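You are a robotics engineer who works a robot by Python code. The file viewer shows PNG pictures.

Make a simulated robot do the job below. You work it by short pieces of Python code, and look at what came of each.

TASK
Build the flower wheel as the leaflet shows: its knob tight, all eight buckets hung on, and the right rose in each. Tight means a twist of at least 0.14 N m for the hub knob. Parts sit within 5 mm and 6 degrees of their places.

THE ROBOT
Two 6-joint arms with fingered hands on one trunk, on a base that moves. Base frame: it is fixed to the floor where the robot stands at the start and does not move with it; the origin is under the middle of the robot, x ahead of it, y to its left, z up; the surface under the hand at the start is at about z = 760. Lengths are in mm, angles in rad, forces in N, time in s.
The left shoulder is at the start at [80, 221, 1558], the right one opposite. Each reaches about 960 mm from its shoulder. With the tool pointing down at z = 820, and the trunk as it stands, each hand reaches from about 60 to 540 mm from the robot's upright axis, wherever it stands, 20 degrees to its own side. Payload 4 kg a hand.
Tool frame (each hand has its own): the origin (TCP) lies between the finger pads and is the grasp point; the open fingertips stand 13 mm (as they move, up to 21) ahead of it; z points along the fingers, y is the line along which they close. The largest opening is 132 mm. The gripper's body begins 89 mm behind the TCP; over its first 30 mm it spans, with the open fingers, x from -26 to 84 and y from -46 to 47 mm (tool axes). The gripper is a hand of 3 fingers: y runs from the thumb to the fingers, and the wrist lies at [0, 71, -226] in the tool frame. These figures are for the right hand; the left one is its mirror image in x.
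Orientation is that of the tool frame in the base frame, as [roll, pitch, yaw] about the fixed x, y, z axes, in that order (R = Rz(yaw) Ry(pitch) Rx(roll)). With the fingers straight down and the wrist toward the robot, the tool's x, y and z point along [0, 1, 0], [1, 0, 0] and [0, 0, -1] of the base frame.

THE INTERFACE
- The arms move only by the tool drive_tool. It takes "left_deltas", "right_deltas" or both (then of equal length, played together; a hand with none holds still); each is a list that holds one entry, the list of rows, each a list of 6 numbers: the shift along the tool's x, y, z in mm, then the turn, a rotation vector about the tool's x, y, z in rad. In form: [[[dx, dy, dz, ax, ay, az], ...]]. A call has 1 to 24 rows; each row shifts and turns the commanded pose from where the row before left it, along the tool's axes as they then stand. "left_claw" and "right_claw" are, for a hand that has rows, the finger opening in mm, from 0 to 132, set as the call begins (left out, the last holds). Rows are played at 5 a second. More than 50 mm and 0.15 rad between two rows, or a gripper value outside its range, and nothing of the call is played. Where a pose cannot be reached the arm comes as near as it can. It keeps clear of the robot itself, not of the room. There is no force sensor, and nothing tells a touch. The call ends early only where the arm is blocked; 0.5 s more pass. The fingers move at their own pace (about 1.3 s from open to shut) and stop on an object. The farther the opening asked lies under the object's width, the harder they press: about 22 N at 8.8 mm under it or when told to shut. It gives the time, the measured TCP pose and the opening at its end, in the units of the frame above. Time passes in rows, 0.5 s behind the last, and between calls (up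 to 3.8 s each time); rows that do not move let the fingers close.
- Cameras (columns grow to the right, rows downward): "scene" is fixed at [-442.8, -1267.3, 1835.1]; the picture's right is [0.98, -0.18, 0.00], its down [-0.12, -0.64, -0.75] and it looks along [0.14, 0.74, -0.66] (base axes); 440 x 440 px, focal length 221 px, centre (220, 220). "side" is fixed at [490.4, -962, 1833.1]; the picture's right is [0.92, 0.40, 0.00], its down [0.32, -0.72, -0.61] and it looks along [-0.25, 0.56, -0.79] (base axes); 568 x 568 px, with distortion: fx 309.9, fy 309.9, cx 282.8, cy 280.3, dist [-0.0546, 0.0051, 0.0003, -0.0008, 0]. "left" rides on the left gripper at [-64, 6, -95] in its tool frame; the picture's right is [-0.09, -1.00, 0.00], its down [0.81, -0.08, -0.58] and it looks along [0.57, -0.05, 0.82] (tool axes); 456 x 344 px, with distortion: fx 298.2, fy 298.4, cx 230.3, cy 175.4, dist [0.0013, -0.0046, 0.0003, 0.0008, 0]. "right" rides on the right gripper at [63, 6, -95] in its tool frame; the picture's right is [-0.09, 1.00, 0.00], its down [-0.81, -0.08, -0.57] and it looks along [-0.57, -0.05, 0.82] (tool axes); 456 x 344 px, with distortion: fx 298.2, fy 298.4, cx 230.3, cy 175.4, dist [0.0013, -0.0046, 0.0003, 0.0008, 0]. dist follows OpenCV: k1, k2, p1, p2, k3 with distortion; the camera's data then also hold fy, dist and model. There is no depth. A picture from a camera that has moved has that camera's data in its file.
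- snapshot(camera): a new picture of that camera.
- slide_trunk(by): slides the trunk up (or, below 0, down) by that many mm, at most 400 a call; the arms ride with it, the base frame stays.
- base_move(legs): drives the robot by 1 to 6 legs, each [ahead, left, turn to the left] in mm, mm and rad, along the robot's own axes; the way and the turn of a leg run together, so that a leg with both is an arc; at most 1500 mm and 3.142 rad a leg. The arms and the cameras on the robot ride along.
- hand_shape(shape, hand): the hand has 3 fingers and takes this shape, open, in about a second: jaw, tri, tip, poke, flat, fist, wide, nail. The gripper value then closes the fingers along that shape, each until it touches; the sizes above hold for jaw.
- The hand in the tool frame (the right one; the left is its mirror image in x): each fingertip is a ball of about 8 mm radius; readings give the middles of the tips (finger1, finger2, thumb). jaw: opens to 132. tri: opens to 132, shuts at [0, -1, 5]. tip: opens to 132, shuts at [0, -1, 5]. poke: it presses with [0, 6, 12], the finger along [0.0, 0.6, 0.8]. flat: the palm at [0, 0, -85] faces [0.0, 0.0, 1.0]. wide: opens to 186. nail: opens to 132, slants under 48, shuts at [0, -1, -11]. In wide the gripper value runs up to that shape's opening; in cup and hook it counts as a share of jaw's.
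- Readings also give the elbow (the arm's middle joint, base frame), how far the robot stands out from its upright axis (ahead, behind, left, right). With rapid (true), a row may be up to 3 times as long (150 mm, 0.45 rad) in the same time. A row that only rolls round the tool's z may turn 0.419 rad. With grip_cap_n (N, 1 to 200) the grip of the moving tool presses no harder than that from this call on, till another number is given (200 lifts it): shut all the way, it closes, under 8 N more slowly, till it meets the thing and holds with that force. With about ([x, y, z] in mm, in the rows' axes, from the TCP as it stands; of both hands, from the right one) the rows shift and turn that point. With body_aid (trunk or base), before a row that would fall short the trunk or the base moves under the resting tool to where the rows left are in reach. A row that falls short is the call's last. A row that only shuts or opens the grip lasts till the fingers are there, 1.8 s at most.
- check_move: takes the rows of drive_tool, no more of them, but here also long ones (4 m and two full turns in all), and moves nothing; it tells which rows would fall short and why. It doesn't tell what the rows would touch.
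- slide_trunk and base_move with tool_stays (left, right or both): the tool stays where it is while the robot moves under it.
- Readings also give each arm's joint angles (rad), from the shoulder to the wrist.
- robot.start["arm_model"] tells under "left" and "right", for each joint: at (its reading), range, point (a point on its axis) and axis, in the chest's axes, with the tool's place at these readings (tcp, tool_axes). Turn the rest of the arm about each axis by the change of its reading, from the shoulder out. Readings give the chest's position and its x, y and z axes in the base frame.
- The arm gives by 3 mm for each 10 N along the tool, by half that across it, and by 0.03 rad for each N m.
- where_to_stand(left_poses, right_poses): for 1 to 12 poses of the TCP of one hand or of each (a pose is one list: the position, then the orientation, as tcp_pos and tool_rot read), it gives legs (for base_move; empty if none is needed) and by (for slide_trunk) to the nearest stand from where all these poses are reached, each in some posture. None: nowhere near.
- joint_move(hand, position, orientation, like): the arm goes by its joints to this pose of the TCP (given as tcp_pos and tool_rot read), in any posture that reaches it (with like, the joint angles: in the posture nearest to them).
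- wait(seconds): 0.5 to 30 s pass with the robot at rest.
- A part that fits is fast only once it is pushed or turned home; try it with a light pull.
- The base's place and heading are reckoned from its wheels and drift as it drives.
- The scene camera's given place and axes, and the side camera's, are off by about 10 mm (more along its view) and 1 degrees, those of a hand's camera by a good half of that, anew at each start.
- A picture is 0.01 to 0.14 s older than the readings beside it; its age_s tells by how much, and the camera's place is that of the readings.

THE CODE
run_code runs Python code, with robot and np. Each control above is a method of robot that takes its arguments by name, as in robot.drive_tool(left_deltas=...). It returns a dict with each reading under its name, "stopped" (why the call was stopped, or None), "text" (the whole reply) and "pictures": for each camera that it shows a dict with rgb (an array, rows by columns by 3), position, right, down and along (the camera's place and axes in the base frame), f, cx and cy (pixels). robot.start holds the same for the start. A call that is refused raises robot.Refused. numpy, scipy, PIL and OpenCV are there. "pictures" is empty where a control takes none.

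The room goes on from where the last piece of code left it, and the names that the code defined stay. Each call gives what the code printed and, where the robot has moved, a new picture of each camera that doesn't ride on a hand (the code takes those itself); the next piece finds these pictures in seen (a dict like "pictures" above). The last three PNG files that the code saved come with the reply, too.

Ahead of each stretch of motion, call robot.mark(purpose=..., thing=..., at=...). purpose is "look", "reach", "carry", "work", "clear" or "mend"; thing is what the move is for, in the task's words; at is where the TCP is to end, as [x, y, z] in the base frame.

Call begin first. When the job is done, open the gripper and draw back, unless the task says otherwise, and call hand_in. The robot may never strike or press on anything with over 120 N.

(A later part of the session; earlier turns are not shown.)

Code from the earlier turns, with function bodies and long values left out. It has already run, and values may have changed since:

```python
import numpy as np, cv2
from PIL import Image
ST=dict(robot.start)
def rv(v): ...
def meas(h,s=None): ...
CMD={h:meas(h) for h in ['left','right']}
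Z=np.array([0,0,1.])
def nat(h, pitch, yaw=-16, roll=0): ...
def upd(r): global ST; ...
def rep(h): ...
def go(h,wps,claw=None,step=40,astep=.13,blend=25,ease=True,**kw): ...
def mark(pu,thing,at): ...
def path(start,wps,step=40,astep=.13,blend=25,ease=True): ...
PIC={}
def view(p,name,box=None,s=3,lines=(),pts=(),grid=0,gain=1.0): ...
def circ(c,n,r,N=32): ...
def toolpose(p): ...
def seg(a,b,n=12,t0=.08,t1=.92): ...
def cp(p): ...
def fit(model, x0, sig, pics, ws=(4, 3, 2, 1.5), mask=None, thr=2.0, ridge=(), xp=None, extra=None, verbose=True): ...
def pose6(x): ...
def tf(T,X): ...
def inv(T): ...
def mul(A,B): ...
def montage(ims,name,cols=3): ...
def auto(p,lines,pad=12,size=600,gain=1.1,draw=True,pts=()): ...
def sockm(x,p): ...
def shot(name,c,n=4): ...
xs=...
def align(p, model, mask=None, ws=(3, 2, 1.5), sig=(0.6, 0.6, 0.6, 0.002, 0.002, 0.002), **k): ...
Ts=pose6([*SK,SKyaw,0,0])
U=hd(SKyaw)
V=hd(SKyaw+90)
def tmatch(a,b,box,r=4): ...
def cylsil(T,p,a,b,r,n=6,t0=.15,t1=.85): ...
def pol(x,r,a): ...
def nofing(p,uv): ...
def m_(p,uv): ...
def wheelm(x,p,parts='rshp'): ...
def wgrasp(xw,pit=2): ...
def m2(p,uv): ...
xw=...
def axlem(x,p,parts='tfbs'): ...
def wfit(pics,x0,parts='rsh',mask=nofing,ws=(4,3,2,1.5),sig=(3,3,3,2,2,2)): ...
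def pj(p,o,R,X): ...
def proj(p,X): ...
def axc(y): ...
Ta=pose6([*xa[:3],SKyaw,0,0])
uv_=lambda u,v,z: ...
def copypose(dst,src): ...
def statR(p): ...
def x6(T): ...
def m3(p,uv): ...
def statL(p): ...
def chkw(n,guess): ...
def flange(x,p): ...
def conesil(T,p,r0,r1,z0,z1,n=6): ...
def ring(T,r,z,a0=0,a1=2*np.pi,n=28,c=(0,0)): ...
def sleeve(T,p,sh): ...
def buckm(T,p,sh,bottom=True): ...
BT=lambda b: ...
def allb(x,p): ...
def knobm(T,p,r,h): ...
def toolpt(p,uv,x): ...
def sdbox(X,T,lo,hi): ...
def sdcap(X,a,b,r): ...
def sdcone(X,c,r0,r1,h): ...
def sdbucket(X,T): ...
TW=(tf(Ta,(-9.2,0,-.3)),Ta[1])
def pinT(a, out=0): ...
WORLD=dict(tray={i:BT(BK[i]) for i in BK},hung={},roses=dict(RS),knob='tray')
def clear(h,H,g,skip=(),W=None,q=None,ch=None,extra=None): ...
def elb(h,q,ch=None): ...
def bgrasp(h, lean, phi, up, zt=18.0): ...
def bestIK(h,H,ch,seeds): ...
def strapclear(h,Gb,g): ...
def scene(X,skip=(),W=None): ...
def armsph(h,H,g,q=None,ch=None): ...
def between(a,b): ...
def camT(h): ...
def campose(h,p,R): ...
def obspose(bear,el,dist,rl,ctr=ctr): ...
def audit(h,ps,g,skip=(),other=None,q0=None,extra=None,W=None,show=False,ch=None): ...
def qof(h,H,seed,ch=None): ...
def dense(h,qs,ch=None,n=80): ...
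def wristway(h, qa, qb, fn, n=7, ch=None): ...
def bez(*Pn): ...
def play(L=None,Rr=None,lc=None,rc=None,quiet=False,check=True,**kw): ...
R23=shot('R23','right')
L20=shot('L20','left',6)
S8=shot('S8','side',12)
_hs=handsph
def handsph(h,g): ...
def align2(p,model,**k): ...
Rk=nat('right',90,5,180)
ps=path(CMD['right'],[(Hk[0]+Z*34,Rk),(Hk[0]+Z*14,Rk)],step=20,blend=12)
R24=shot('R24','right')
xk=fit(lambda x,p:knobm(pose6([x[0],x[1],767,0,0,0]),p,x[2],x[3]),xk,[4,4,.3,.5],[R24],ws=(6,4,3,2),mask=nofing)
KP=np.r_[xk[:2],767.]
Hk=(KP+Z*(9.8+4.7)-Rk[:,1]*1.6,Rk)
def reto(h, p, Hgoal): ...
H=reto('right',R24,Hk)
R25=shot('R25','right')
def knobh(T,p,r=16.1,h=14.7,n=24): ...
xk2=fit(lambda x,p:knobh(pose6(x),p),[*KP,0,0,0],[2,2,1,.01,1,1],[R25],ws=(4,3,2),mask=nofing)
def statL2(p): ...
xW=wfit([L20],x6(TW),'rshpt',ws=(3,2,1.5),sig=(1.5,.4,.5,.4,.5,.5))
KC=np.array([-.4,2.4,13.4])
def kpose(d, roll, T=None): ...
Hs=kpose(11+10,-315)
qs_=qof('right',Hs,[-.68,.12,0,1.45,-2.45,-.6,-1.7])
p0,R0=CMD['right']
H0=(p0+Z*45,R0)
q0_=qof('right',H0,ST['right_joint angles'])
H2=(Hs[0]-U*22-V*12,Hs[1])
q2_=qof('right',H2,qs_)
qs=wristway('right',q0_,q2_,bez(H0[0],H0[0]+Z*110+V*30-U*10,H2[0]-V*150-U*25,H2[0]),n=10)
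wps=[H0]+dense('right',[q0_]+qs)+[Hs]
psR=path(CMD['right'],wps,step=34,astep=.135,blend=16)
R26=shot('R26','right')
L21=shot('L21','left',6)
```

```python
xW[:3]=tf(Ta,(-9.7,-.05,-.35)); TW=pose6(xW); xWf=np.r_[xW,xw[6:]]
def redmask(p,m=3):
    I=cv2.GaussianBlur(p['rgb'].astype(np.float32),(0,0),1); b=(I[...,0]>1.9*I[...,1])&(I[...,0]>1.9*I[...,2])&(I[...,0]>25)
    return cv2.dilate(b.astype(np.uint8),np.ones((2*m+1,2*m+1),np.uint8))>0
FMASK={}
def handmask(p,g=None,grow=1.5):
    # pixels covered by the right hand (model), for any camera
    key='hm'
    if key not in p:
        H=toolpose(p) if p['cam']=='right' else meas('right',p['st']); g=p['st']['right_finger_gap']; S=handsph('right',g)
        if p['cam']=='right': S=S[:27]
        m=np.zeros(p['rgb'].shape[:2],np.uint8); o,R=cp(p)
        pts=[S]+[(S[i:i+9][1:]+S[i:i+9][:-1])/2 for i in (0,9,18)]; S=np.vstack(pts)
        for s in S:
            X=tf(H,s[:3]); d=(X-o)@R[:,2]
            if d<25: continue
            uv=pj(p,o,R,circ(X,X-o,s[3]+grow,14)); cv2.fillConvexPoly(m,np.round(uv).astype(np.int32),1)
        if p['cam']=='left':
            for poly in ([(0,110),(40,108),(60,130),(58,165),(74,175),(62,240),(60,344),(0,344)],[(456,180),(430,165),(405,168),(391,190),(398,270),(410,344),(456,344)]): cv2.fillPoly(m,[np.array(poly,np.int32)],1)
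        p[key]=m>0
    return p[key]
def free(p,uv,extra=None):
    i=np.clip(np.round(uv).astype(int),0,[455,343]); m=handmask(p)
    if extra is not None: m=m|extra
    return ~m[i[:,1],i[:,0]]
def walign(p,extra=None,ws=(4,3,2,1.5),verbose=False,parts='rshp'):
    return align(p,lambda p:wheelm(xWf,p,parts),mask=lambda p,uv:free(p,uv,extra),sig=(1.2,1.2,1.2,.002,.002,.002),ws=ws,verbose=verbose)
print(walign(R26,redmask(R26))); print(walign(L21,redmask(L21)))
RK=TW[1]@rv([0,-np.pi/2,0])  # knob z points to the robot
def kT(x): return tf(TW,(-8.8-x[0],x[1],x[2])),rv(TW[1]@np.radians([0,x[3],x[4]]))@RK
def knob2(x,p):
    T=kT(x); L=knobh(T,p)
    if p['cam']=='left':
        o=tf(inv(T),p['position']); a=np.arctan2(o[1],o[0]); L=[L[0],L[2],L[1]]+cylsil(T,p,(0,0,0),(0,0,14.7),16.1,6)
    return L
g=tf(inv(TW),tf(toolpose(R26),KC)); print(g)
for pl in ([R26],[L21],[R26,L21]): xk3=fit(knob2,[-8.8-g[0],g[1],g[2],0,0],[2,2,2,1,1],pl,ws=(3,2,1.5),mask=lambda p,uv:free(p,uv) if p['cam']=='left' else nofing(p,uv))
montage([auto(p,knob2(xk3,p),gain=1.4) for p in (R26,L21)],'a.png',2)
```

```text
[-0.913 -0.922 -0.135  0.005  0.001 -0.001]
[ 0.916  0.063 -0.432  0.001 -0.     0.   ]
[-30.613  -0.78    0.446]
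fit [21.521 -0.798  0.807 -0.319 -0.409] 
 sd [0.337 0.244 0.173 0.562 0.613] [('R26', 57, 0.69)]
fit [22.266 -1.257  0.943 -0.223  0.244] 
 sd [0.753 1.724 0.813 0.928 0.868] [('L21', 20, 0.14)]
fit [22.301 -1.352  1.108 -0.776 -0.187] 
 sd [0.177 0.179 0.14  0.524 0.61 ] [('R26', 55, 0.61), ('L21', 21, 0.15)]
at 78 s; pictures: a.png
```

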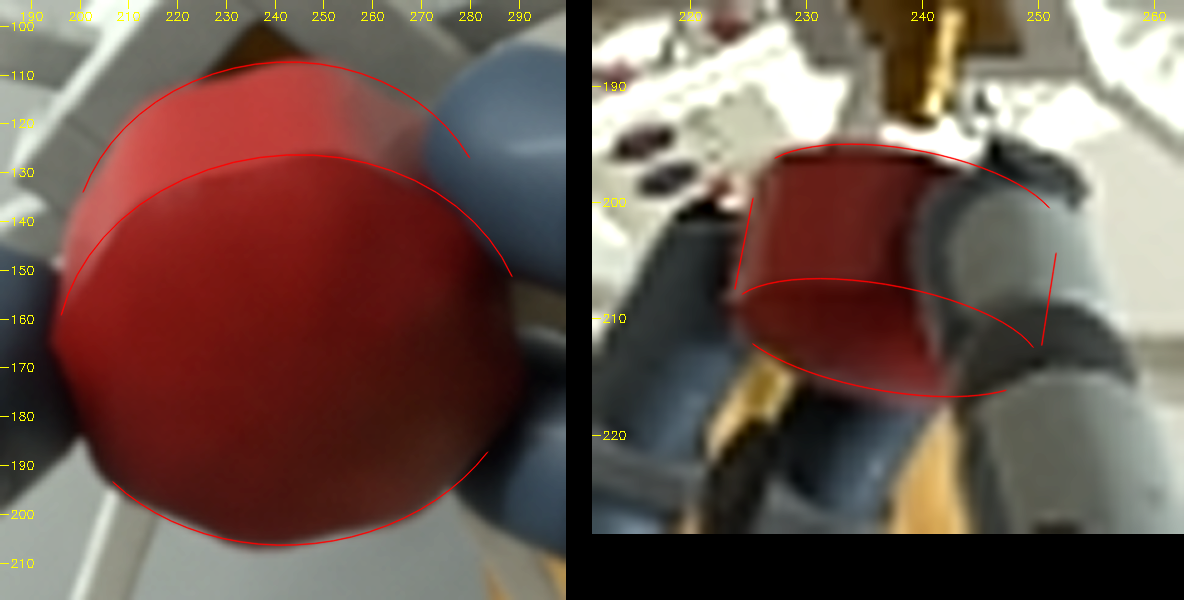

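```python
KC=tf(inv(toolpose(R26)),tf(TW,(-8.8-22,-1.0,.85))); print(KC)
Hn=toolpose(R26); OFF=(CMD['right'][0]-Hn[0],Hn[1].T@CMD['right'][1])
def kcmd(d,roll):
    H=kpose(d,roll); return H[0]+OFF[0],H[1]@OFF[1]
NK=[30]
def kmeas(show=True):
    NK[0]+=1; a=shot('R%d'%NK[0],'right'); b=shot('Lk%d'%NK[0],'left')
    walign(a,redmask(a)); g=tf(inv(TW),tf(toolpose(a),KC))
    print('hand says: d %.2f y %.2f z %.2f'%(-8.8-g[0],g[1],g[2]),'wheel top shift',(tmatch(L21,b,(335,155,365,215))-tmatch(L21,b,(270,58,296,90)))[:2].round(2),'plate',(tmatch(L21,b,(105,245,130,265))-tmatch(L21,b,(270,58,296,90)))[:2].round(2),ST['right_finger_gap'])
    if show: montage([view(a,None,(150,60,340,230),3.6,gain=1.3),view(b,None,(205,160,275,225),9.4,gain=1.3)],'a.png',2)
    return a,b
mark('work','knob onto stud',kcmd(0,0)[0])
go('right',[kcmd(15,-315),kcmd(7.5,-315)],step=3.5,blend=1)
a,b=kmeas()
```

```text
[ 0.041  2.271 13.212]
right t 79.6 pos [638.6  45.1 991.4] err [-0.84   0.954 -0.273] rot err [-0.002 -0.003 -0.002] gap 28.3 q [-0.705  0.131  0.     1.426 -2.468 -0.649 -1.702]
R31 cam-tool minus cmd [-0.3  1.1 -1.3] [-4.1 -3.4 -0.7]
Lk31 cam-tool minus cmd [-2.2 -0.3  0.3] [-1.4 -5.6 -1.7]
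hand says: d 7.35 y 0.10 z -0.59 wheel top shift [ 0.   -0.09] plate [-0.   -0.04] 28.3
at 80 s; pictures: scene, side, a.png
```

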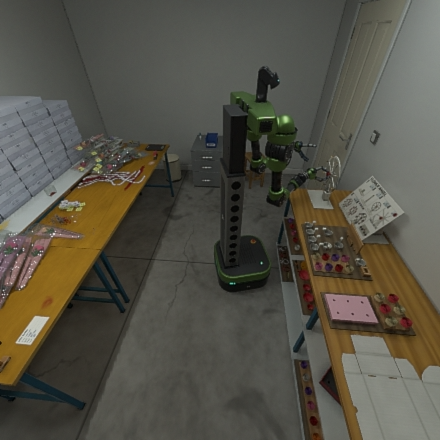

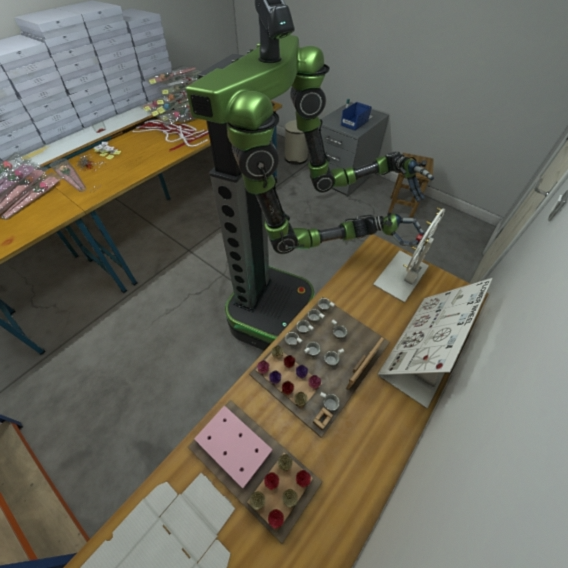

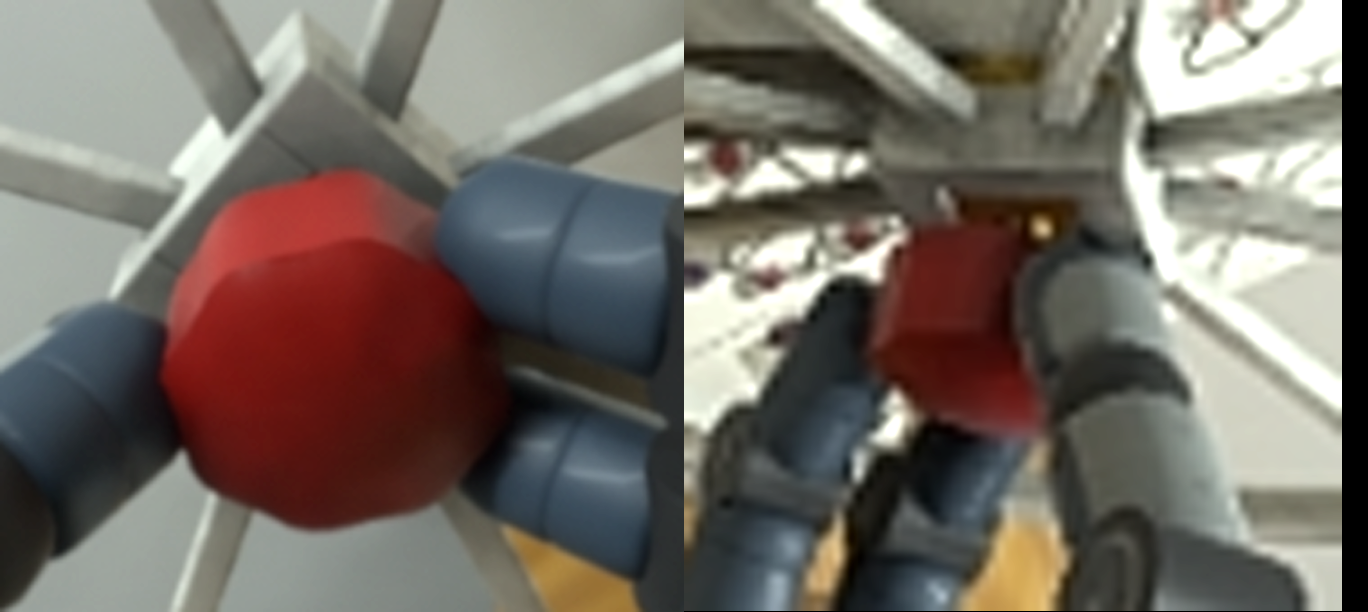

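```python
OFF=(OFF[0]+Z*.5,OFF[1])
go('right',[kcmd(4.5,-315)],step=2,ease=False)
a,b=kmeas()
```

```text
right t 80.9 pos [642.1  44.  992.6] err [-0.231  0.656  0.422] rot err [-0.001 -0.002 -0.003] gap 28.4 q [-0.698  0.136  0.     1.424 -2.468 -0.642 -1.7  ]
R32 cam-tool minus cmd [ 0.1 -0.3  0.4] [-2.4 -1.5 -0.2]
Lk32 cam-tool minus cmd [-2.1 -0.3  0.3] [-1.3 -5.5 -1.7]
hand says: d 2.67 y 0.16 z 0.00 wheel top shift [-0.02 -0.32] plate [-0.03 -0.05] 28.4
at 81 s; pictures: scene, side, a.png
```

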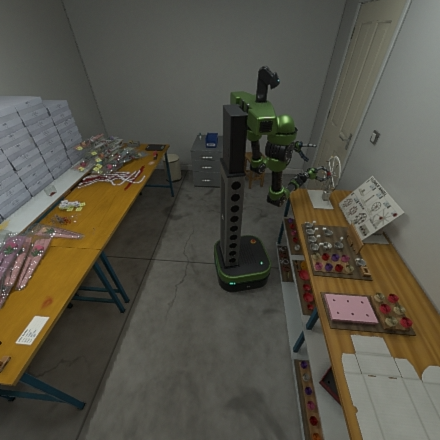

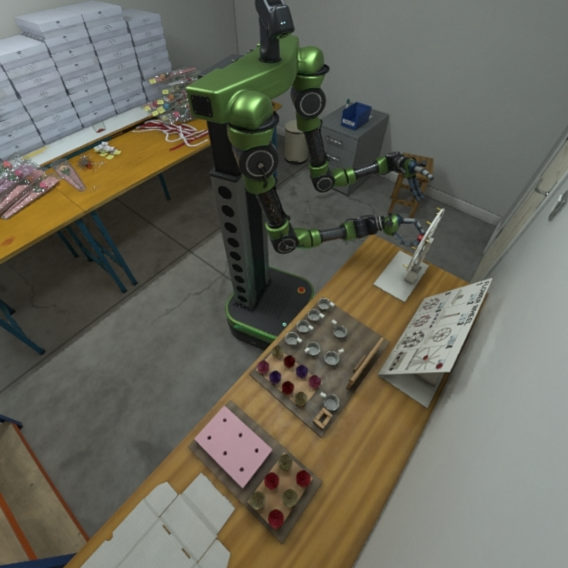

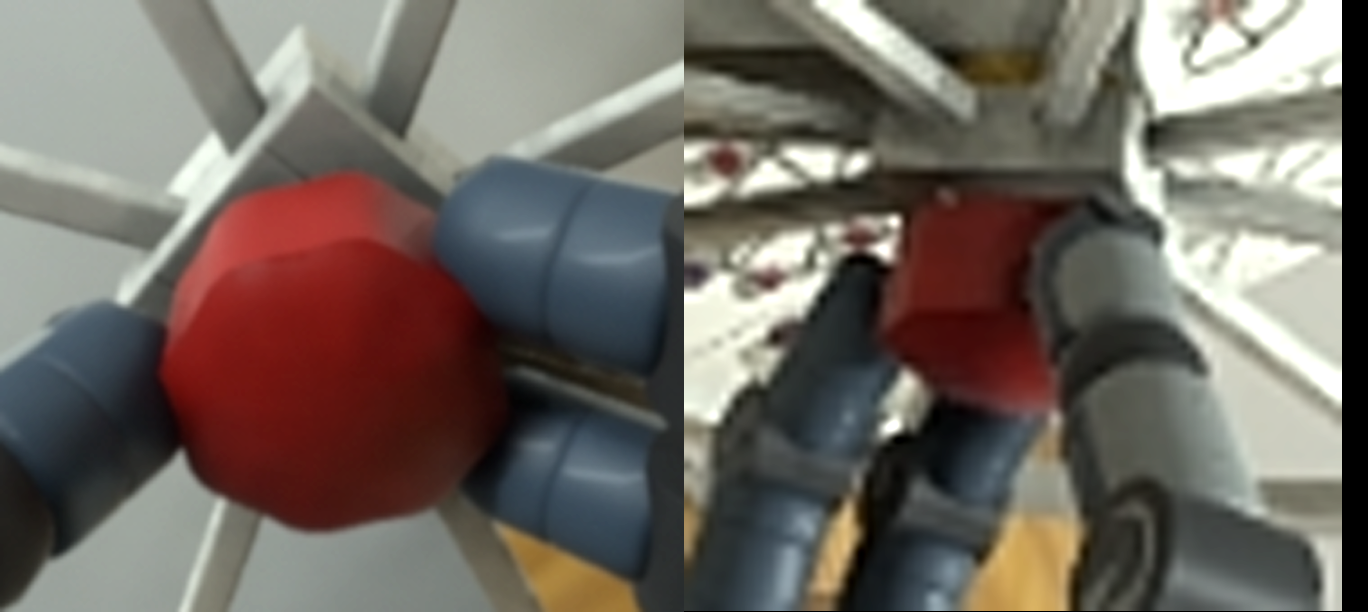

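```python
def kgap(b,g0):
    walign(b,redmask(b),ws=(2,1.5))
    x=fit(knob2,[g0,0,0,0,0],[2,.15,.15,.1,.1],[b],ws=(2.5,2,1.5),mask=free,verbose=False); return x[0],fit.sd[0]
print(kgap(PIC['Lk31'],7.5),kgap(PIC['Lk32'],4))
def stroke(d0,d1,r0,r1,astep=.14):
    n=int(np.ceil(abs(np.radians(r1-r0))/astep)); ps=[kcmd(d0+(d1-d0)*s,r0+(r1-r0)*s) for s in np.linspace(0,1,n+1)[1:]]; return ps
ps=stroke(4.0,3.5,-315,-210); audit('right',ps,28,skip=('knob',))
mark('work','knob',ps[-1][0])
play(Rr=ps)
a,b=kmeas(); print(kgap(b,3.5))
```

```text
(np.float64(7.74960913137717), np.float64(0.2530801235579967)) (np.float64(3.79984210272834), np.float64(0.2865340641488723))
right n 14 ikerr 0.000 margin 0.28 step 0.14 clear 3 wheel @11 hands 149 elbow 98 q [-0.81  0.42  1.07 -1.89 -1.73 -0.38]
right t 84.2 pos [641.3  40.6 991.5] err [-1.037  0.973 -0.263] rot err [-0.005  0.001 -0.003] gap 27.5 q [-0.815  0.408  0.     1.087 -1.894 -1.737 -0.393]
R33 cam-tool minus cmd [-1.9  0.1 -0.5] [-6.9  2.  -4.9]
Lk33 cam-tool minus cmd [-2.  -0.3  0.2] [-1.4 -5.4 -1.7]
hand says: d 4.74 y 0.03 z -0.33 wheel top shift [ 0.03 -0.03] plate [-0.11 -0.  ] 27.5
(np.float64(4.476128769231943), np.float64(0.2913437805028668))
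at 84 s; pictures: scene, side, a.png
```

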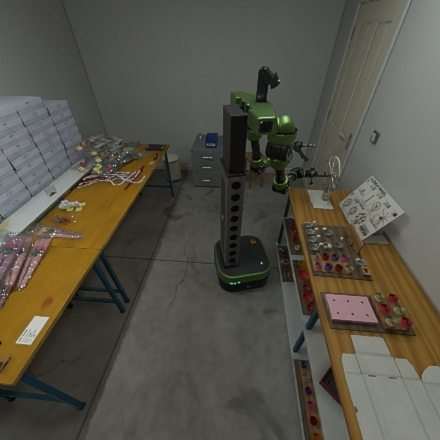

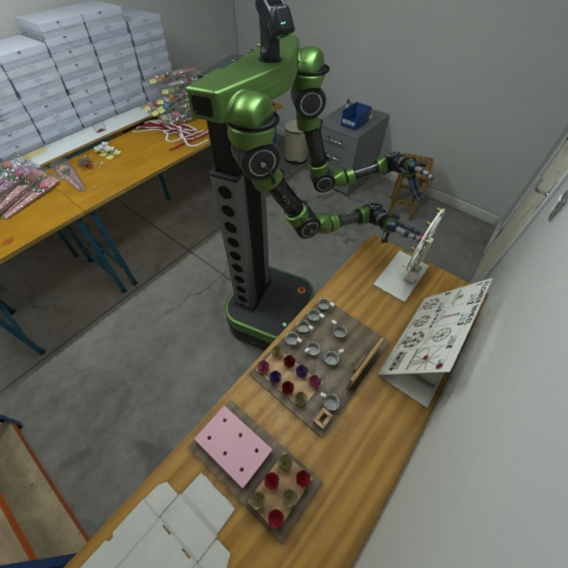

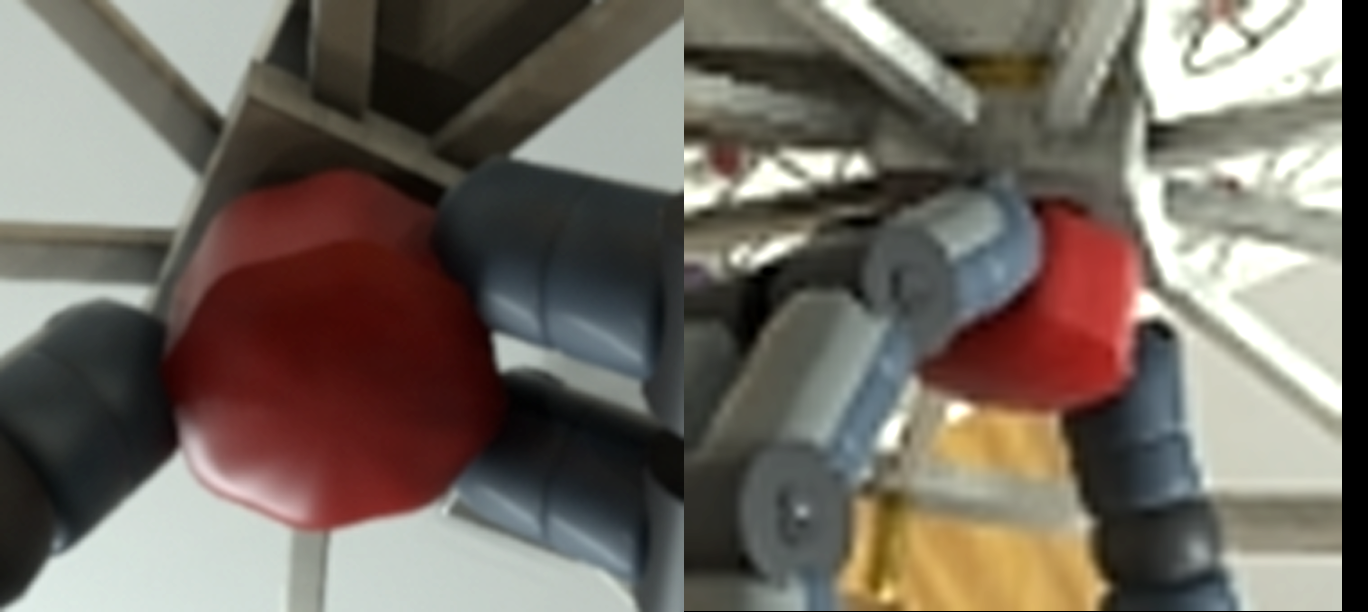

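```python
go('right',[kcmd(1.0,-210)],step=1.5,ease=False)
a,b=kmeas(); print(kgap(b,2.5))
```

```text
right t 85.1 pos [642.2  39.6 992.4] err [-2.546  0.642  0.633] rot err [-0.005  0.005 -0.003] gap 28.1 q [-0.812  0.41   0.     1.087 -1.894 -1.731 -0.394]
R34 cam-tool minus cmd [-2.8 -1.4 -0. ] [-7.7  2.1 -4.8]
Lk34 cam-tool minus cmd [-2.2 -0.3  0.4] [-1.3 -5.6 -1.7]
hand says: d 3.98 y -0.10 z 0.01 wheel top shift [ 0.29 -1.59] plate [-0.01 -0.03] 28.1
(np.float64(4.533349217240978), np.float64(0.28583764965255815))
at 85 s; pictures: scene, side, a.png
```

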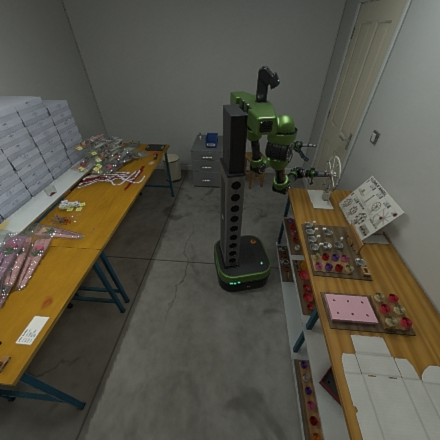

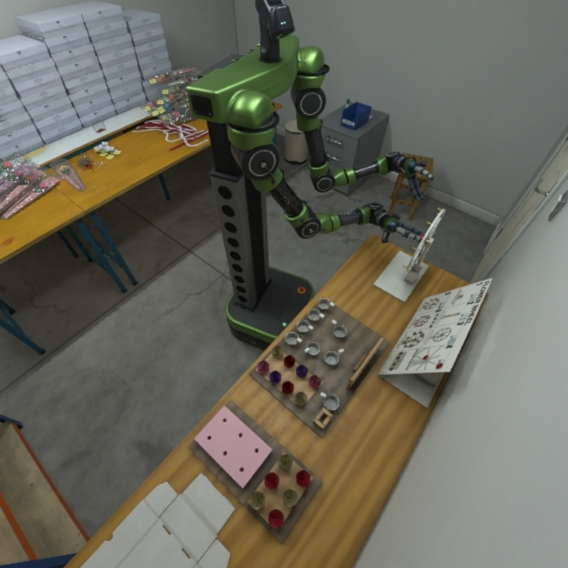

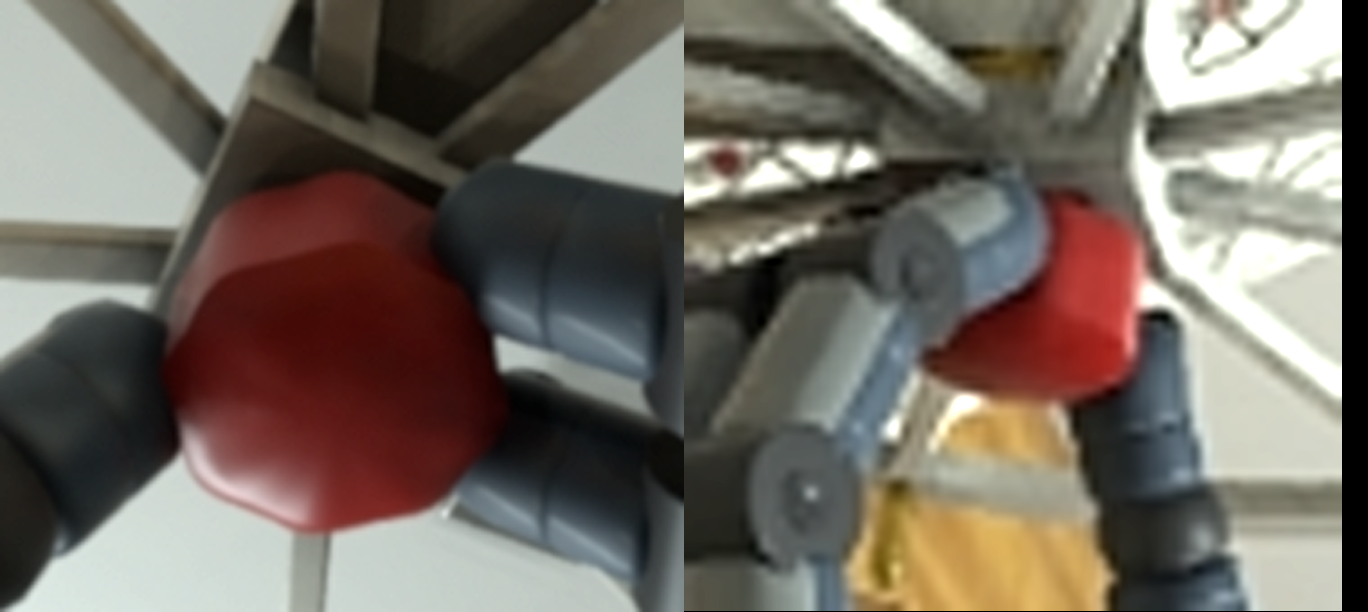

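```python
ps=stroke(1.6,1.6,-210,-12); audit('right',ps,28,skip=('knob',))
play(Rr=ps)
a,b=kmeas(); print(kgap(b,3))
```

```text
right n 25 ikerr 0.000 margin 0.23 step 0.21 clear 1 wheel @16 hands 127 elbow 94 q [-0.66  0.09  1.65 -0.67 -0.39  2.07]
right t 91.2 pos [643.4  44.  991. ] err [-1.885  0.87   0.905] rot err [-0.006 -0.002 -0.001] gap 28.3 q [-0.67   0.091  0.     1.662 -0.693 -0.403  2.087]
R35 cam-tool minus cmd [-1.9  0.3 -0.3] [-8.  -1.  -0.5]
Lk35 cam-tool minus cmd [-2.1 -0.3  0.3] [-1.4 -5.5 -1.7]
hand says: d 2.08 y -0.30 z 0.34 wheel top shift [ 0.06 -1.64] plate [-0.06 -0.05] 28.3
(np.float64(3.028914192545695), np.float64(0.28685349949714195))
at 91 s; pictures: scene, side, a.png
```

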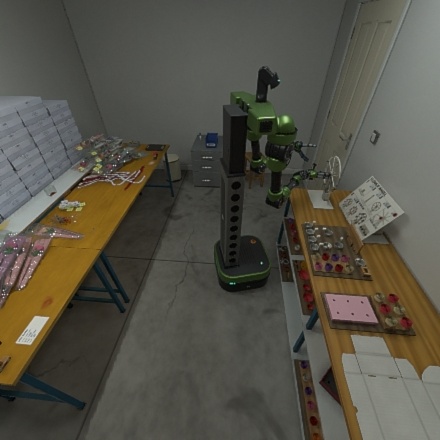

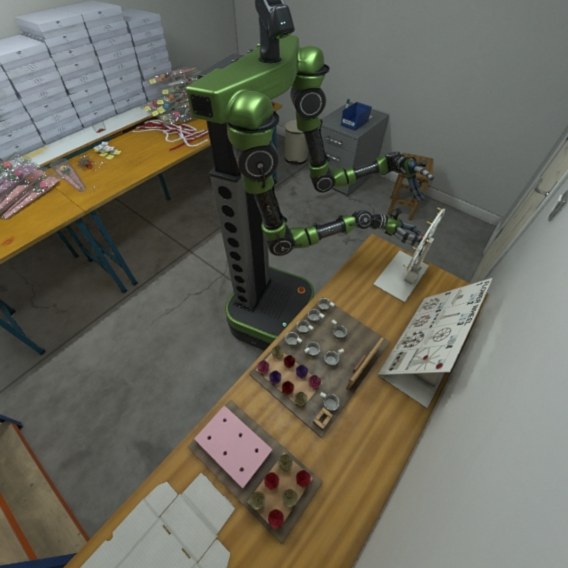

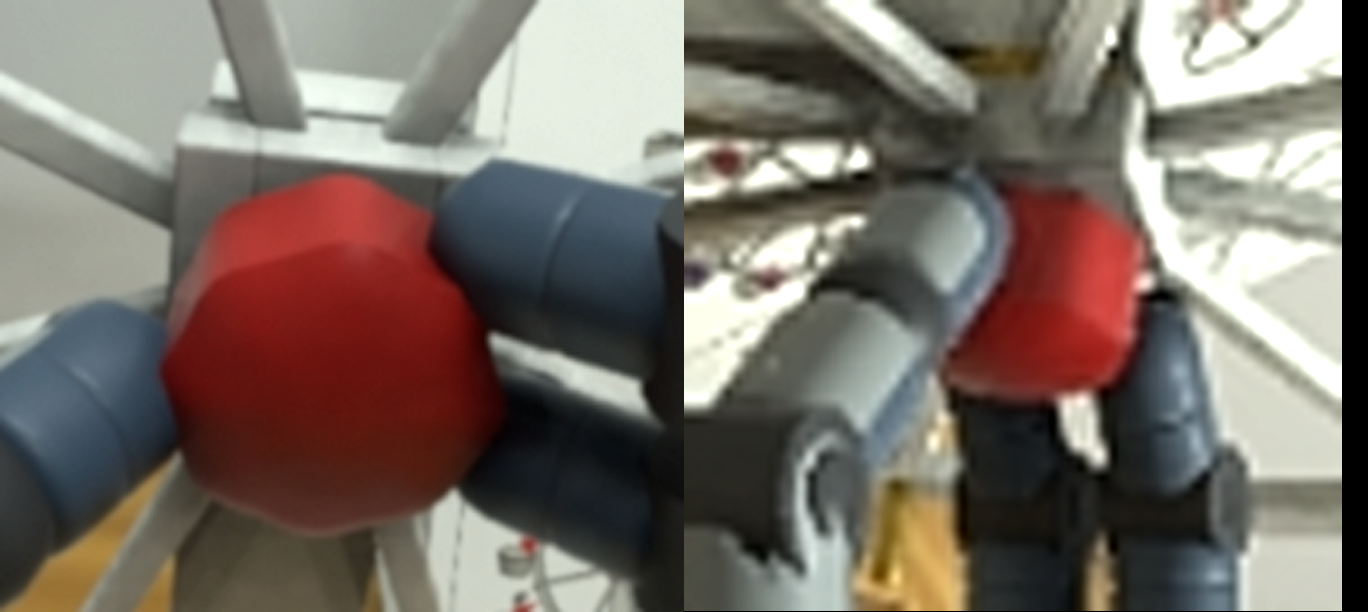

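```python
def rollback(r0,r1,back=4,gap=46):
    p0,R0=CMD['right']
    play(Rr=[CMD['right']]*2+[(p0-R0[:,2]*back,R0)],rc=gap,quiet=True)
    tot=np.radians(r1-r0); n=int(np.ceil(abs(tot)/.29))+1; wt=np.ones(n); wt[0]=.5; wt[1]=.8; wt[-1]=.5; st_=tot*wt/wt.sum()
    ab=np.array([KC[0],KC[1],0.]); H=CMD['right']
    for s in st_: R=H[1]@rv([0,0,s]); H=(H[0]+H[1]@ab-R@ab,R)
    r=upd(robot.drive_tool(right_deltas=[[[0,0,0,0,0,float(s)] for s in st_]],about=[float(x) for x in ab])); CMD['right']=H; rep('right')
    assert not r['stopped'] and 'out of reach' not in r['text'],r['text']
rollback(-12,-318)
KC[2]=14.7
go('right',[kcmd(2.6,-318)],step=3,ease=False)
a,b=kmeas(); print(kgap(b,3))
```

```text
right t 97.7 pos [639.9  43.4 992.2] err [-1.392 -0.314  0.112] rot err [-0.005 -0.005  0.   ] gap 45.3 q [-0.695  0.122  0.     1.449 -2.461 -0.595 -1.749]
right t 98.4 pos [643.   44.1 992.6] err [0.25  0.789 0.509] rot err [-0.004 -0.003  0.002] gap 45.3 q [-0.693  0.126  0.     1.445 -2.464 -0.593 -1.744]
R36 cam-tool minus cmd [-1.5 -1.2  0.3] [-6.2 -1.4  3.4]
Lk36 cam-tool minus cmd [-2.1 -0.3  0.3] [-1.3 -5.6 -1.7]
hand says: d 1.32 y -0.94 z 0.88 wheel top shift [-0.04  0.07] plate [-0.04 -0.03] 45.3
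(np.float64(3.1729487174108444), np.float64(0.23018655072527533))
at 98 s; pictures: scene, side, a.png
```

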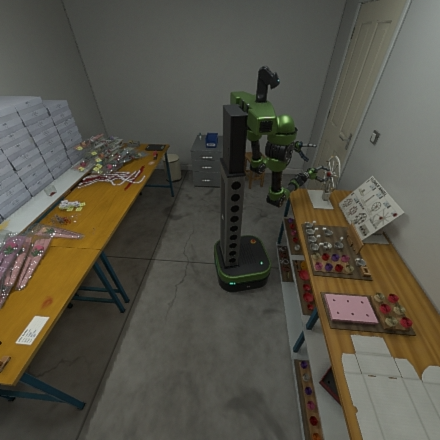

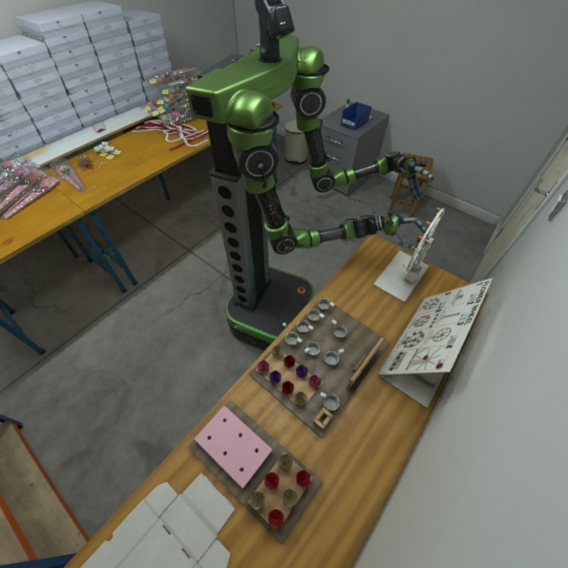

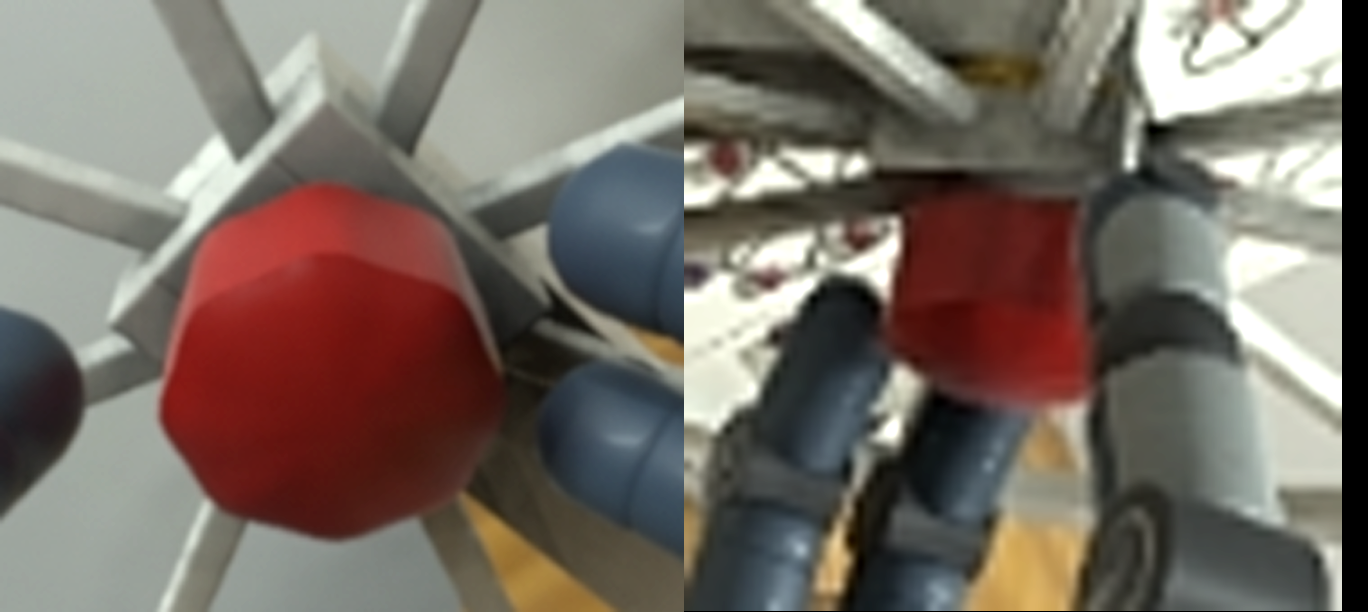

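```python
OFF=(OFF[0]+V*.6-Z*.6-U*.7,OFF[1])
play(Rr=[kcmd(3.1,-318)]*5,rc=15,grip_cap_n=10,quiet=True)
print(ST['right_fingertips'])
ps=stroke(2.9,2.0,-318,-165); play(Rr=ps)
a,b=kmeas(); print(kgap(b,2))
```

```text
[[11.5, 20.7, 4.7], [-11.9, 21.1, 5.1], [-0.2, -20.2, 2.8]]
right t 103.9 pos [640.1  39.6 991.1] err [-1.67  -0.545  1.657] rot err [-0.006  0.002  0.001] gap 25.1 q [-0.822  0.405  0.     1.244 -1.421 -1.785  0.157]
R37 cam-tool minus cmd [-1.1 -2.1 -0.1] [-7.3  1.7 -1. ]
Lk37 cam-tool minus cmd [-1.8  0.3 -1.3] [-0.4 -4.4 -2.7]
hand says: d 1.39 y 0.31 z -0.04 wheel top shift [-0.15  2.31] plate [-0.19  0.  ] 25.1
(np.float64(2.508874332490573), np.float64(0.3927286640405259))
at 104 s; pictures: scene, side, a.png
```

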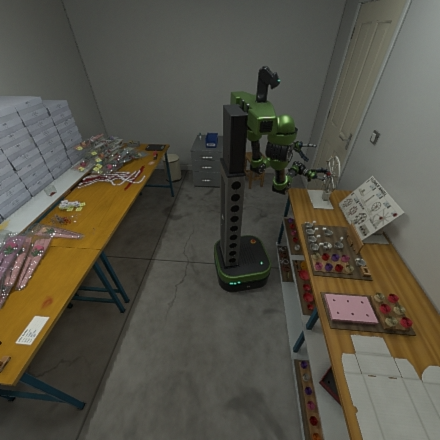

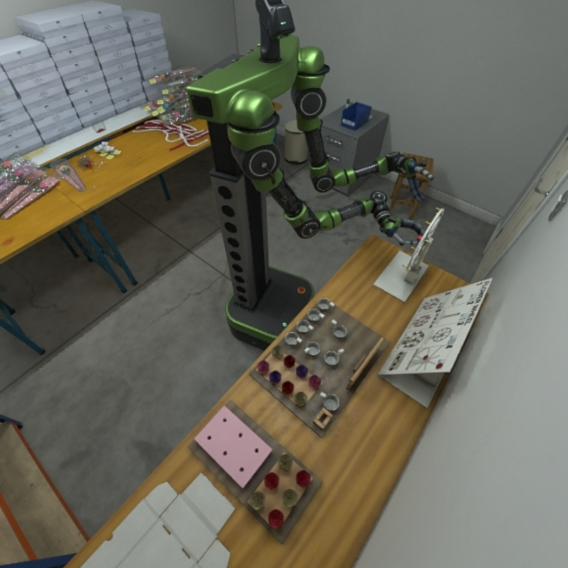

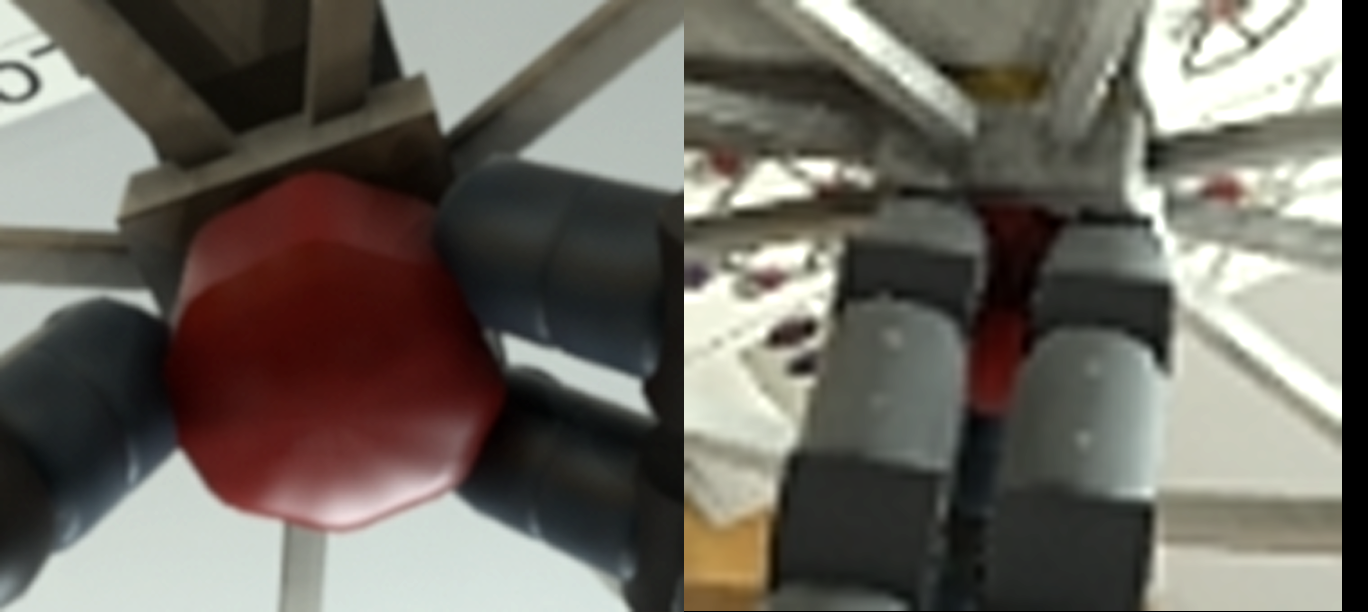

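```python
ps=stroke(.8,1.0,-165,-10); audit('right',ps,28,skip=('knob',)); play(Rr=ps)
a,b=kmeas(); print(kgap(b,1.5))
```

```text
right n 20 ikerr 0.000 margin 0.25 step 0.22 clear 2 wheel @0 hands 127 elbow 94 q [-0.66  0.09  1.65 -0.72 -0.37  2.15]
right t 108.5 pos [641.4  44.3 990.2] err [-2.52   0.151  0.629] rot err [-0.004 -0.    -0.002] gap 24.7 q [-0.668  0.084  0.     1.665 -0.721 -0.377  2.145]
R38 cam-tool minus cmd [-2.3 -0.7  1.7] [-2.9 -0.4  0.3]
Lk38 cam-tool minus cmd [-2.1  0.2 -0.9] [-0.2 -4.9 -2.8]
hand says: d 1.50 y -0.80 z 0.75 wheel top shift [-0.16  1.63] plate [ 0.01 -0.01] 24.7
(np.float64(2.1199788245898152), np.float64(0.27532146749719993))
at 109 s; pictures: scene, side, a.png
```

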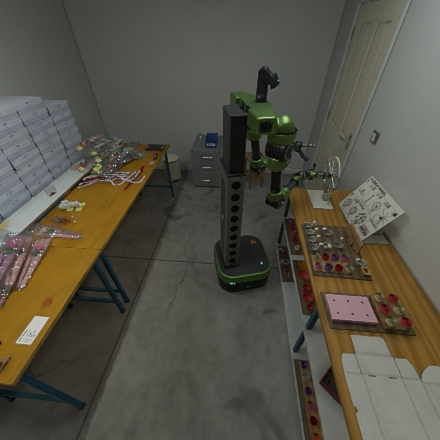

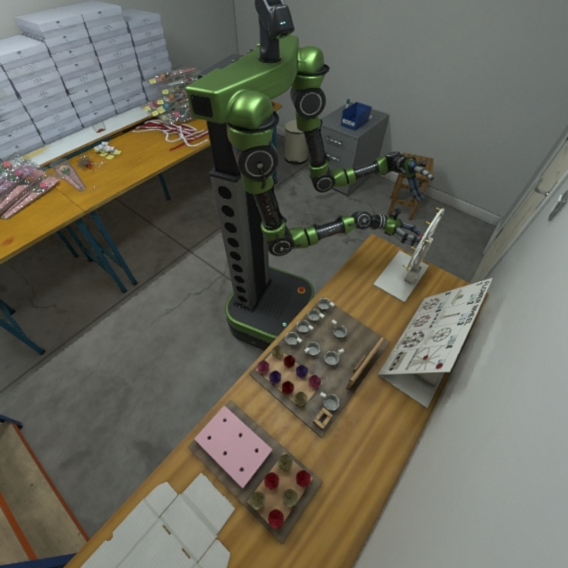

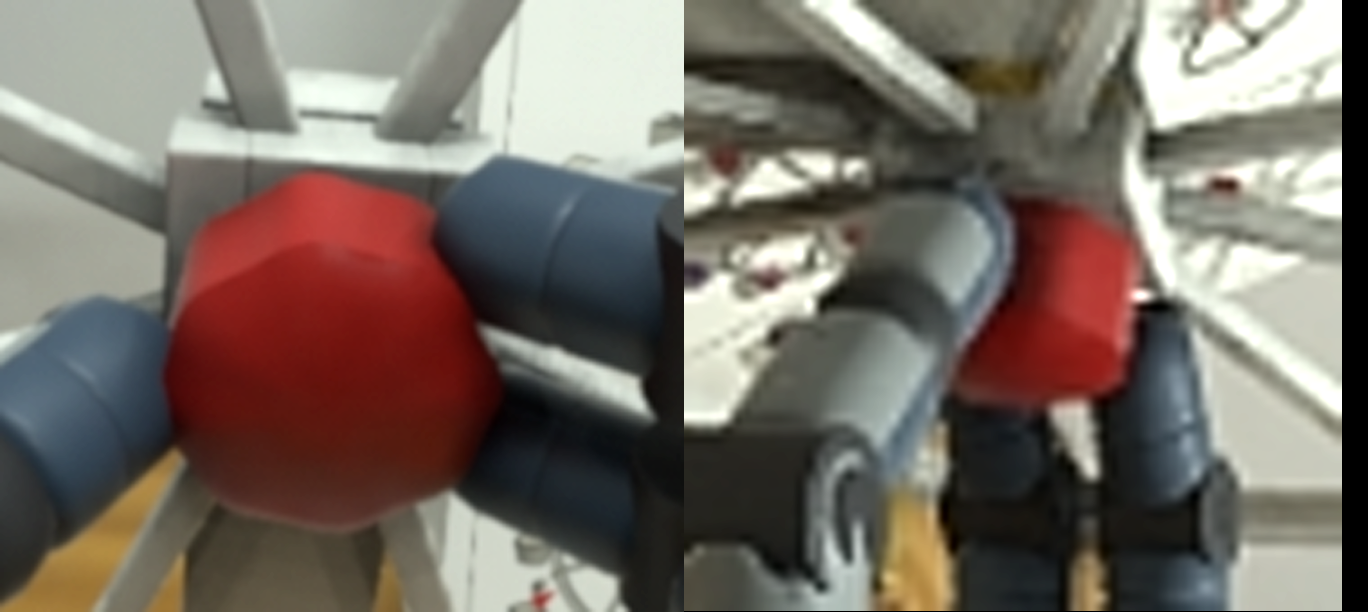

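```python
rollback(-10,-318,back=3)
play(Rr=[kcmd(2.0,-318)]*2+[kcmd(1.9,-318)]*3,rc=15,grip_cap_n=10,quiet=True)
a,b=kmeas(show=False); A1=a
ps=stroke(1.2,-.2,-318,-200)+stroke(-.2,-.7,-200,-10); play(Rr=ps)
a,b=kmeas(show=False); print(kgap(b,1.2))
montage([view(p,None,(150,60,340,230),3,gain=1.3) for p in (A1,a)]+[view(b,None,(205,160,275,225),7.8,gain=1.3)],'a.png',3)
```

```text
right t 115.1 pos [638.1  43.6 992.4] err [-2.787 -0.851  0.912] rot err [-0.006 -0.005 -0.003] gap 45.3 q [-0.702  0.122  0.     1.447 -2.45  -0.604 -1.761]
R39 cam-tool minus cmd [-2.9 -1.1 -1.7] [-5.2 -3.  -0.7]
Lk39 cam-tool minus cmd [-2.1  0.1 -1. ] [-0.2 -4.8 -2.8]
hand says: d 3.19 y -0.94 z -0.17 wheel top shift [-0.06  1.  ] plate [-0.01  0.01] 24.7
right t 125.7 pos [641.4  43.6 989.6] err [-4.158 -0.094  0.026] rot err [-0.001 -0.002 -0.002] gap 24.1 q [-0.67   0.086  0.     1.662 -0.731 -0.377  2.157]
R40 cam-tool minus cmd [-4.4  0.2  1.2] [-2.5 -2.  -0.3]
Lk40 cam-tool minus cmd [-2.1  0.2 -0.8] [-0.2 -4.9 -2.8]
hand says: d 2.15 y -0.26 z 0.79 wheel top shift [-0.16  0.75] plate [ 0. -0.] 24.1
(np.float64(1.029354995095386), np.float64(0.2924214091209251))
at 126 s; pictures: scene, side, a.png
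```

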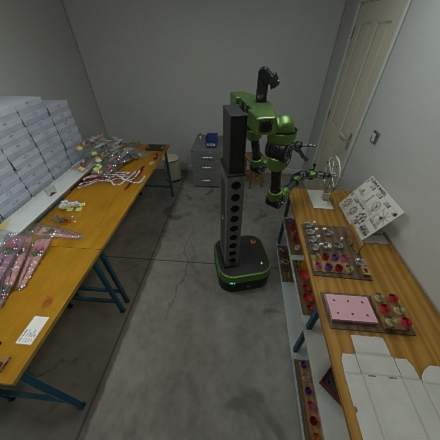

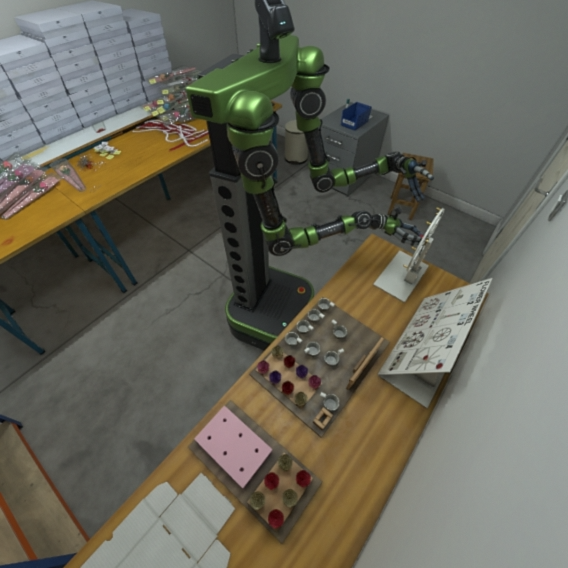

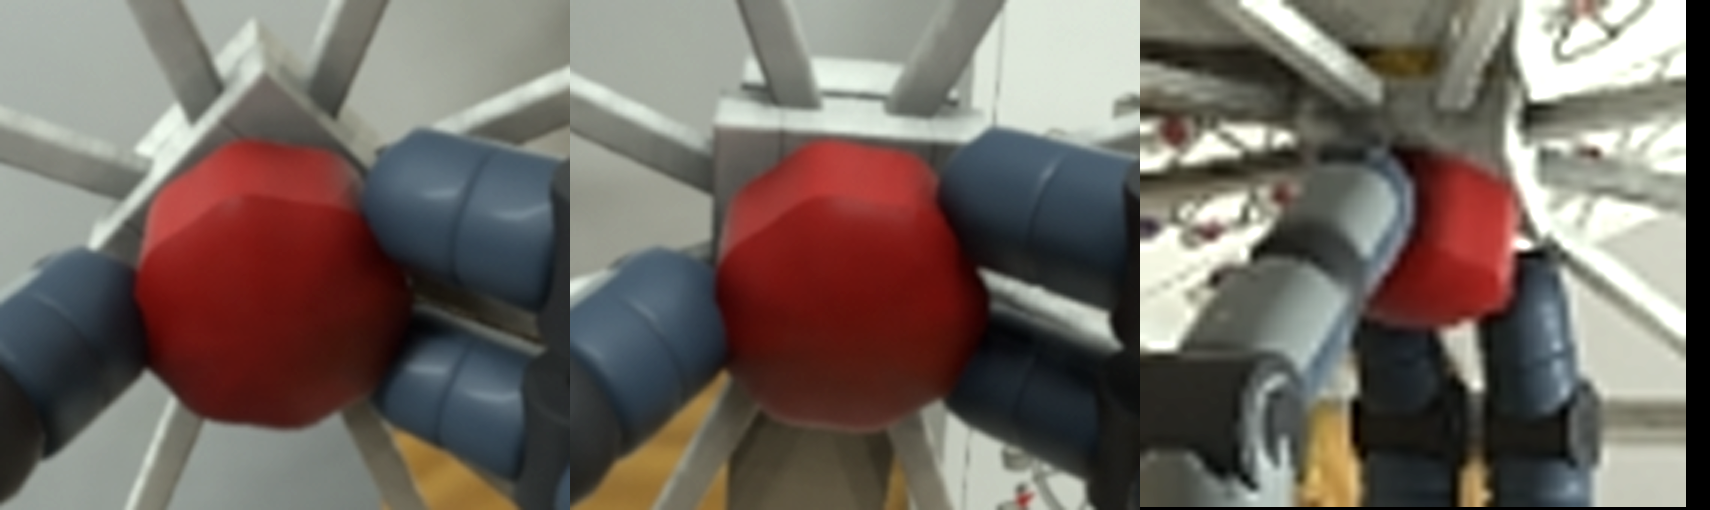

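```python
rollback(-10,-318,back=3)
play(Rr=[kcmd(-1.2,-318)]*2+[kcmd(-1.3,-318)]*3,rc=15,grip_cap_n=10,quiet=True)
a,b=kmeas(show=False); A1=a
def kang(p):
    # phase of the knob's eight lobes in the hand picture, degrees (clockwise seen from the hand)
    H=toolpose(p); T=mul(H,(KC,rv([np.pi,0,0]))); 
    x=fit(lambda x,p_:[tf(T,np.c_[x[0]+(x[3]+x[4]*np.cos(8*t)+x[5]*np.sin(8*t))*np.cos(t),x[1]+(x[3]+x[4]*np.cos(8*t)+x[5]*np.sin(8*t))*np.sin(t),np.full(len(t),z+x[2])]) for t,z in ((np.radians(np.linspace(115,245,50)),14.7),(np.radians(np.linspace(-55,70,50)),0))],[0,0,0,16,0,0],[1.5,1.5,1.5,.5,1,1],[p],ws=(4,3,2),mask=nofing,verbose=False)
    return round(-np.degrees(np.arctan2(x[5],x[4]))/8,1),round(np.hypot(x[4],x[5]),2)
print([kang(PIC[k]) for k in ('R31','R33','R35','R37','R38','R39','R40')],kang(a))
ps=stroke(-2,-3,-318,-200); play(Rr=ps)
a,b=kmeas(show=False); print(kgap(b,.7),kang(a))
montage([view(p,None,(150,60,340,230),3,gain=1.3) for p in (A1,a)]+[view(b,None,(205,160,275,225),7.8,gain=1.3)],'a.png',3)
```

```text
right t 132.2 pos [639.3  45.3 992.3] err [-3.225  1.304  0.809] rot err [-0.001 -0.006 -0.002] gap 45.7 q [-0.7    0.126  0.     1.442 -2.457 -0.607 -1.751]
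R41 cam-tool minus cmd [-4.6 -0.2  0.5] [ 0.5 -2.9 -1.3]
Lk41 cam-tool minus cmd [-2.   0.2 -1. ] [-0.3 -4.7 -2.7]
hand says: d 0.76 y -0.72 z -0.62 wheel top shift [-0.15  1.3 ] plate [-0.06 -0.05] 27.3
[(np.float64(12.7), np.float64(0.43)), (np.float64(12.3), np.float64(0.44)), (np.float64(10.7), np.float64(0.43)), (np.float64(-0.9), np.float64(0.42)), (np.float64(-11.5), np.float64(0.44)), (np.float64(-9.2), np.float64(0.45)), (np.float64(-7.5), np.float64(0.45))] (np.float64(-14.7), np.float64(0.48))
right t 137.0 pos [642.2  39.3 990.8] err [-4.407  0.415 -0.015] rot err [ 0.    -0.007 -0.002] gap 27.3 q [-0.815  0.422  0.     1.093 -1.791 -1.765 -0.248]
R42 cam-tool minus cmd [-3.7 -0.2 -0.2] [-1.9 -7.4  0. ]
Lk42 cam-tool minus cmd [-2.1  0.2 -1. ] [-0.3 -4.8 -2.8]
hand says: d 0.67 y 0.91 z -0.25 wheel top shift [ 0.04 -0.35] plate [-0.   -0.02] 27.3
(np.float64(0.26555420638040966), np.float64(0.38449267535435866)) (np.float64(-17.8), np.float64(0.45))
at 137 s; pictures: scene, side, a.png
```

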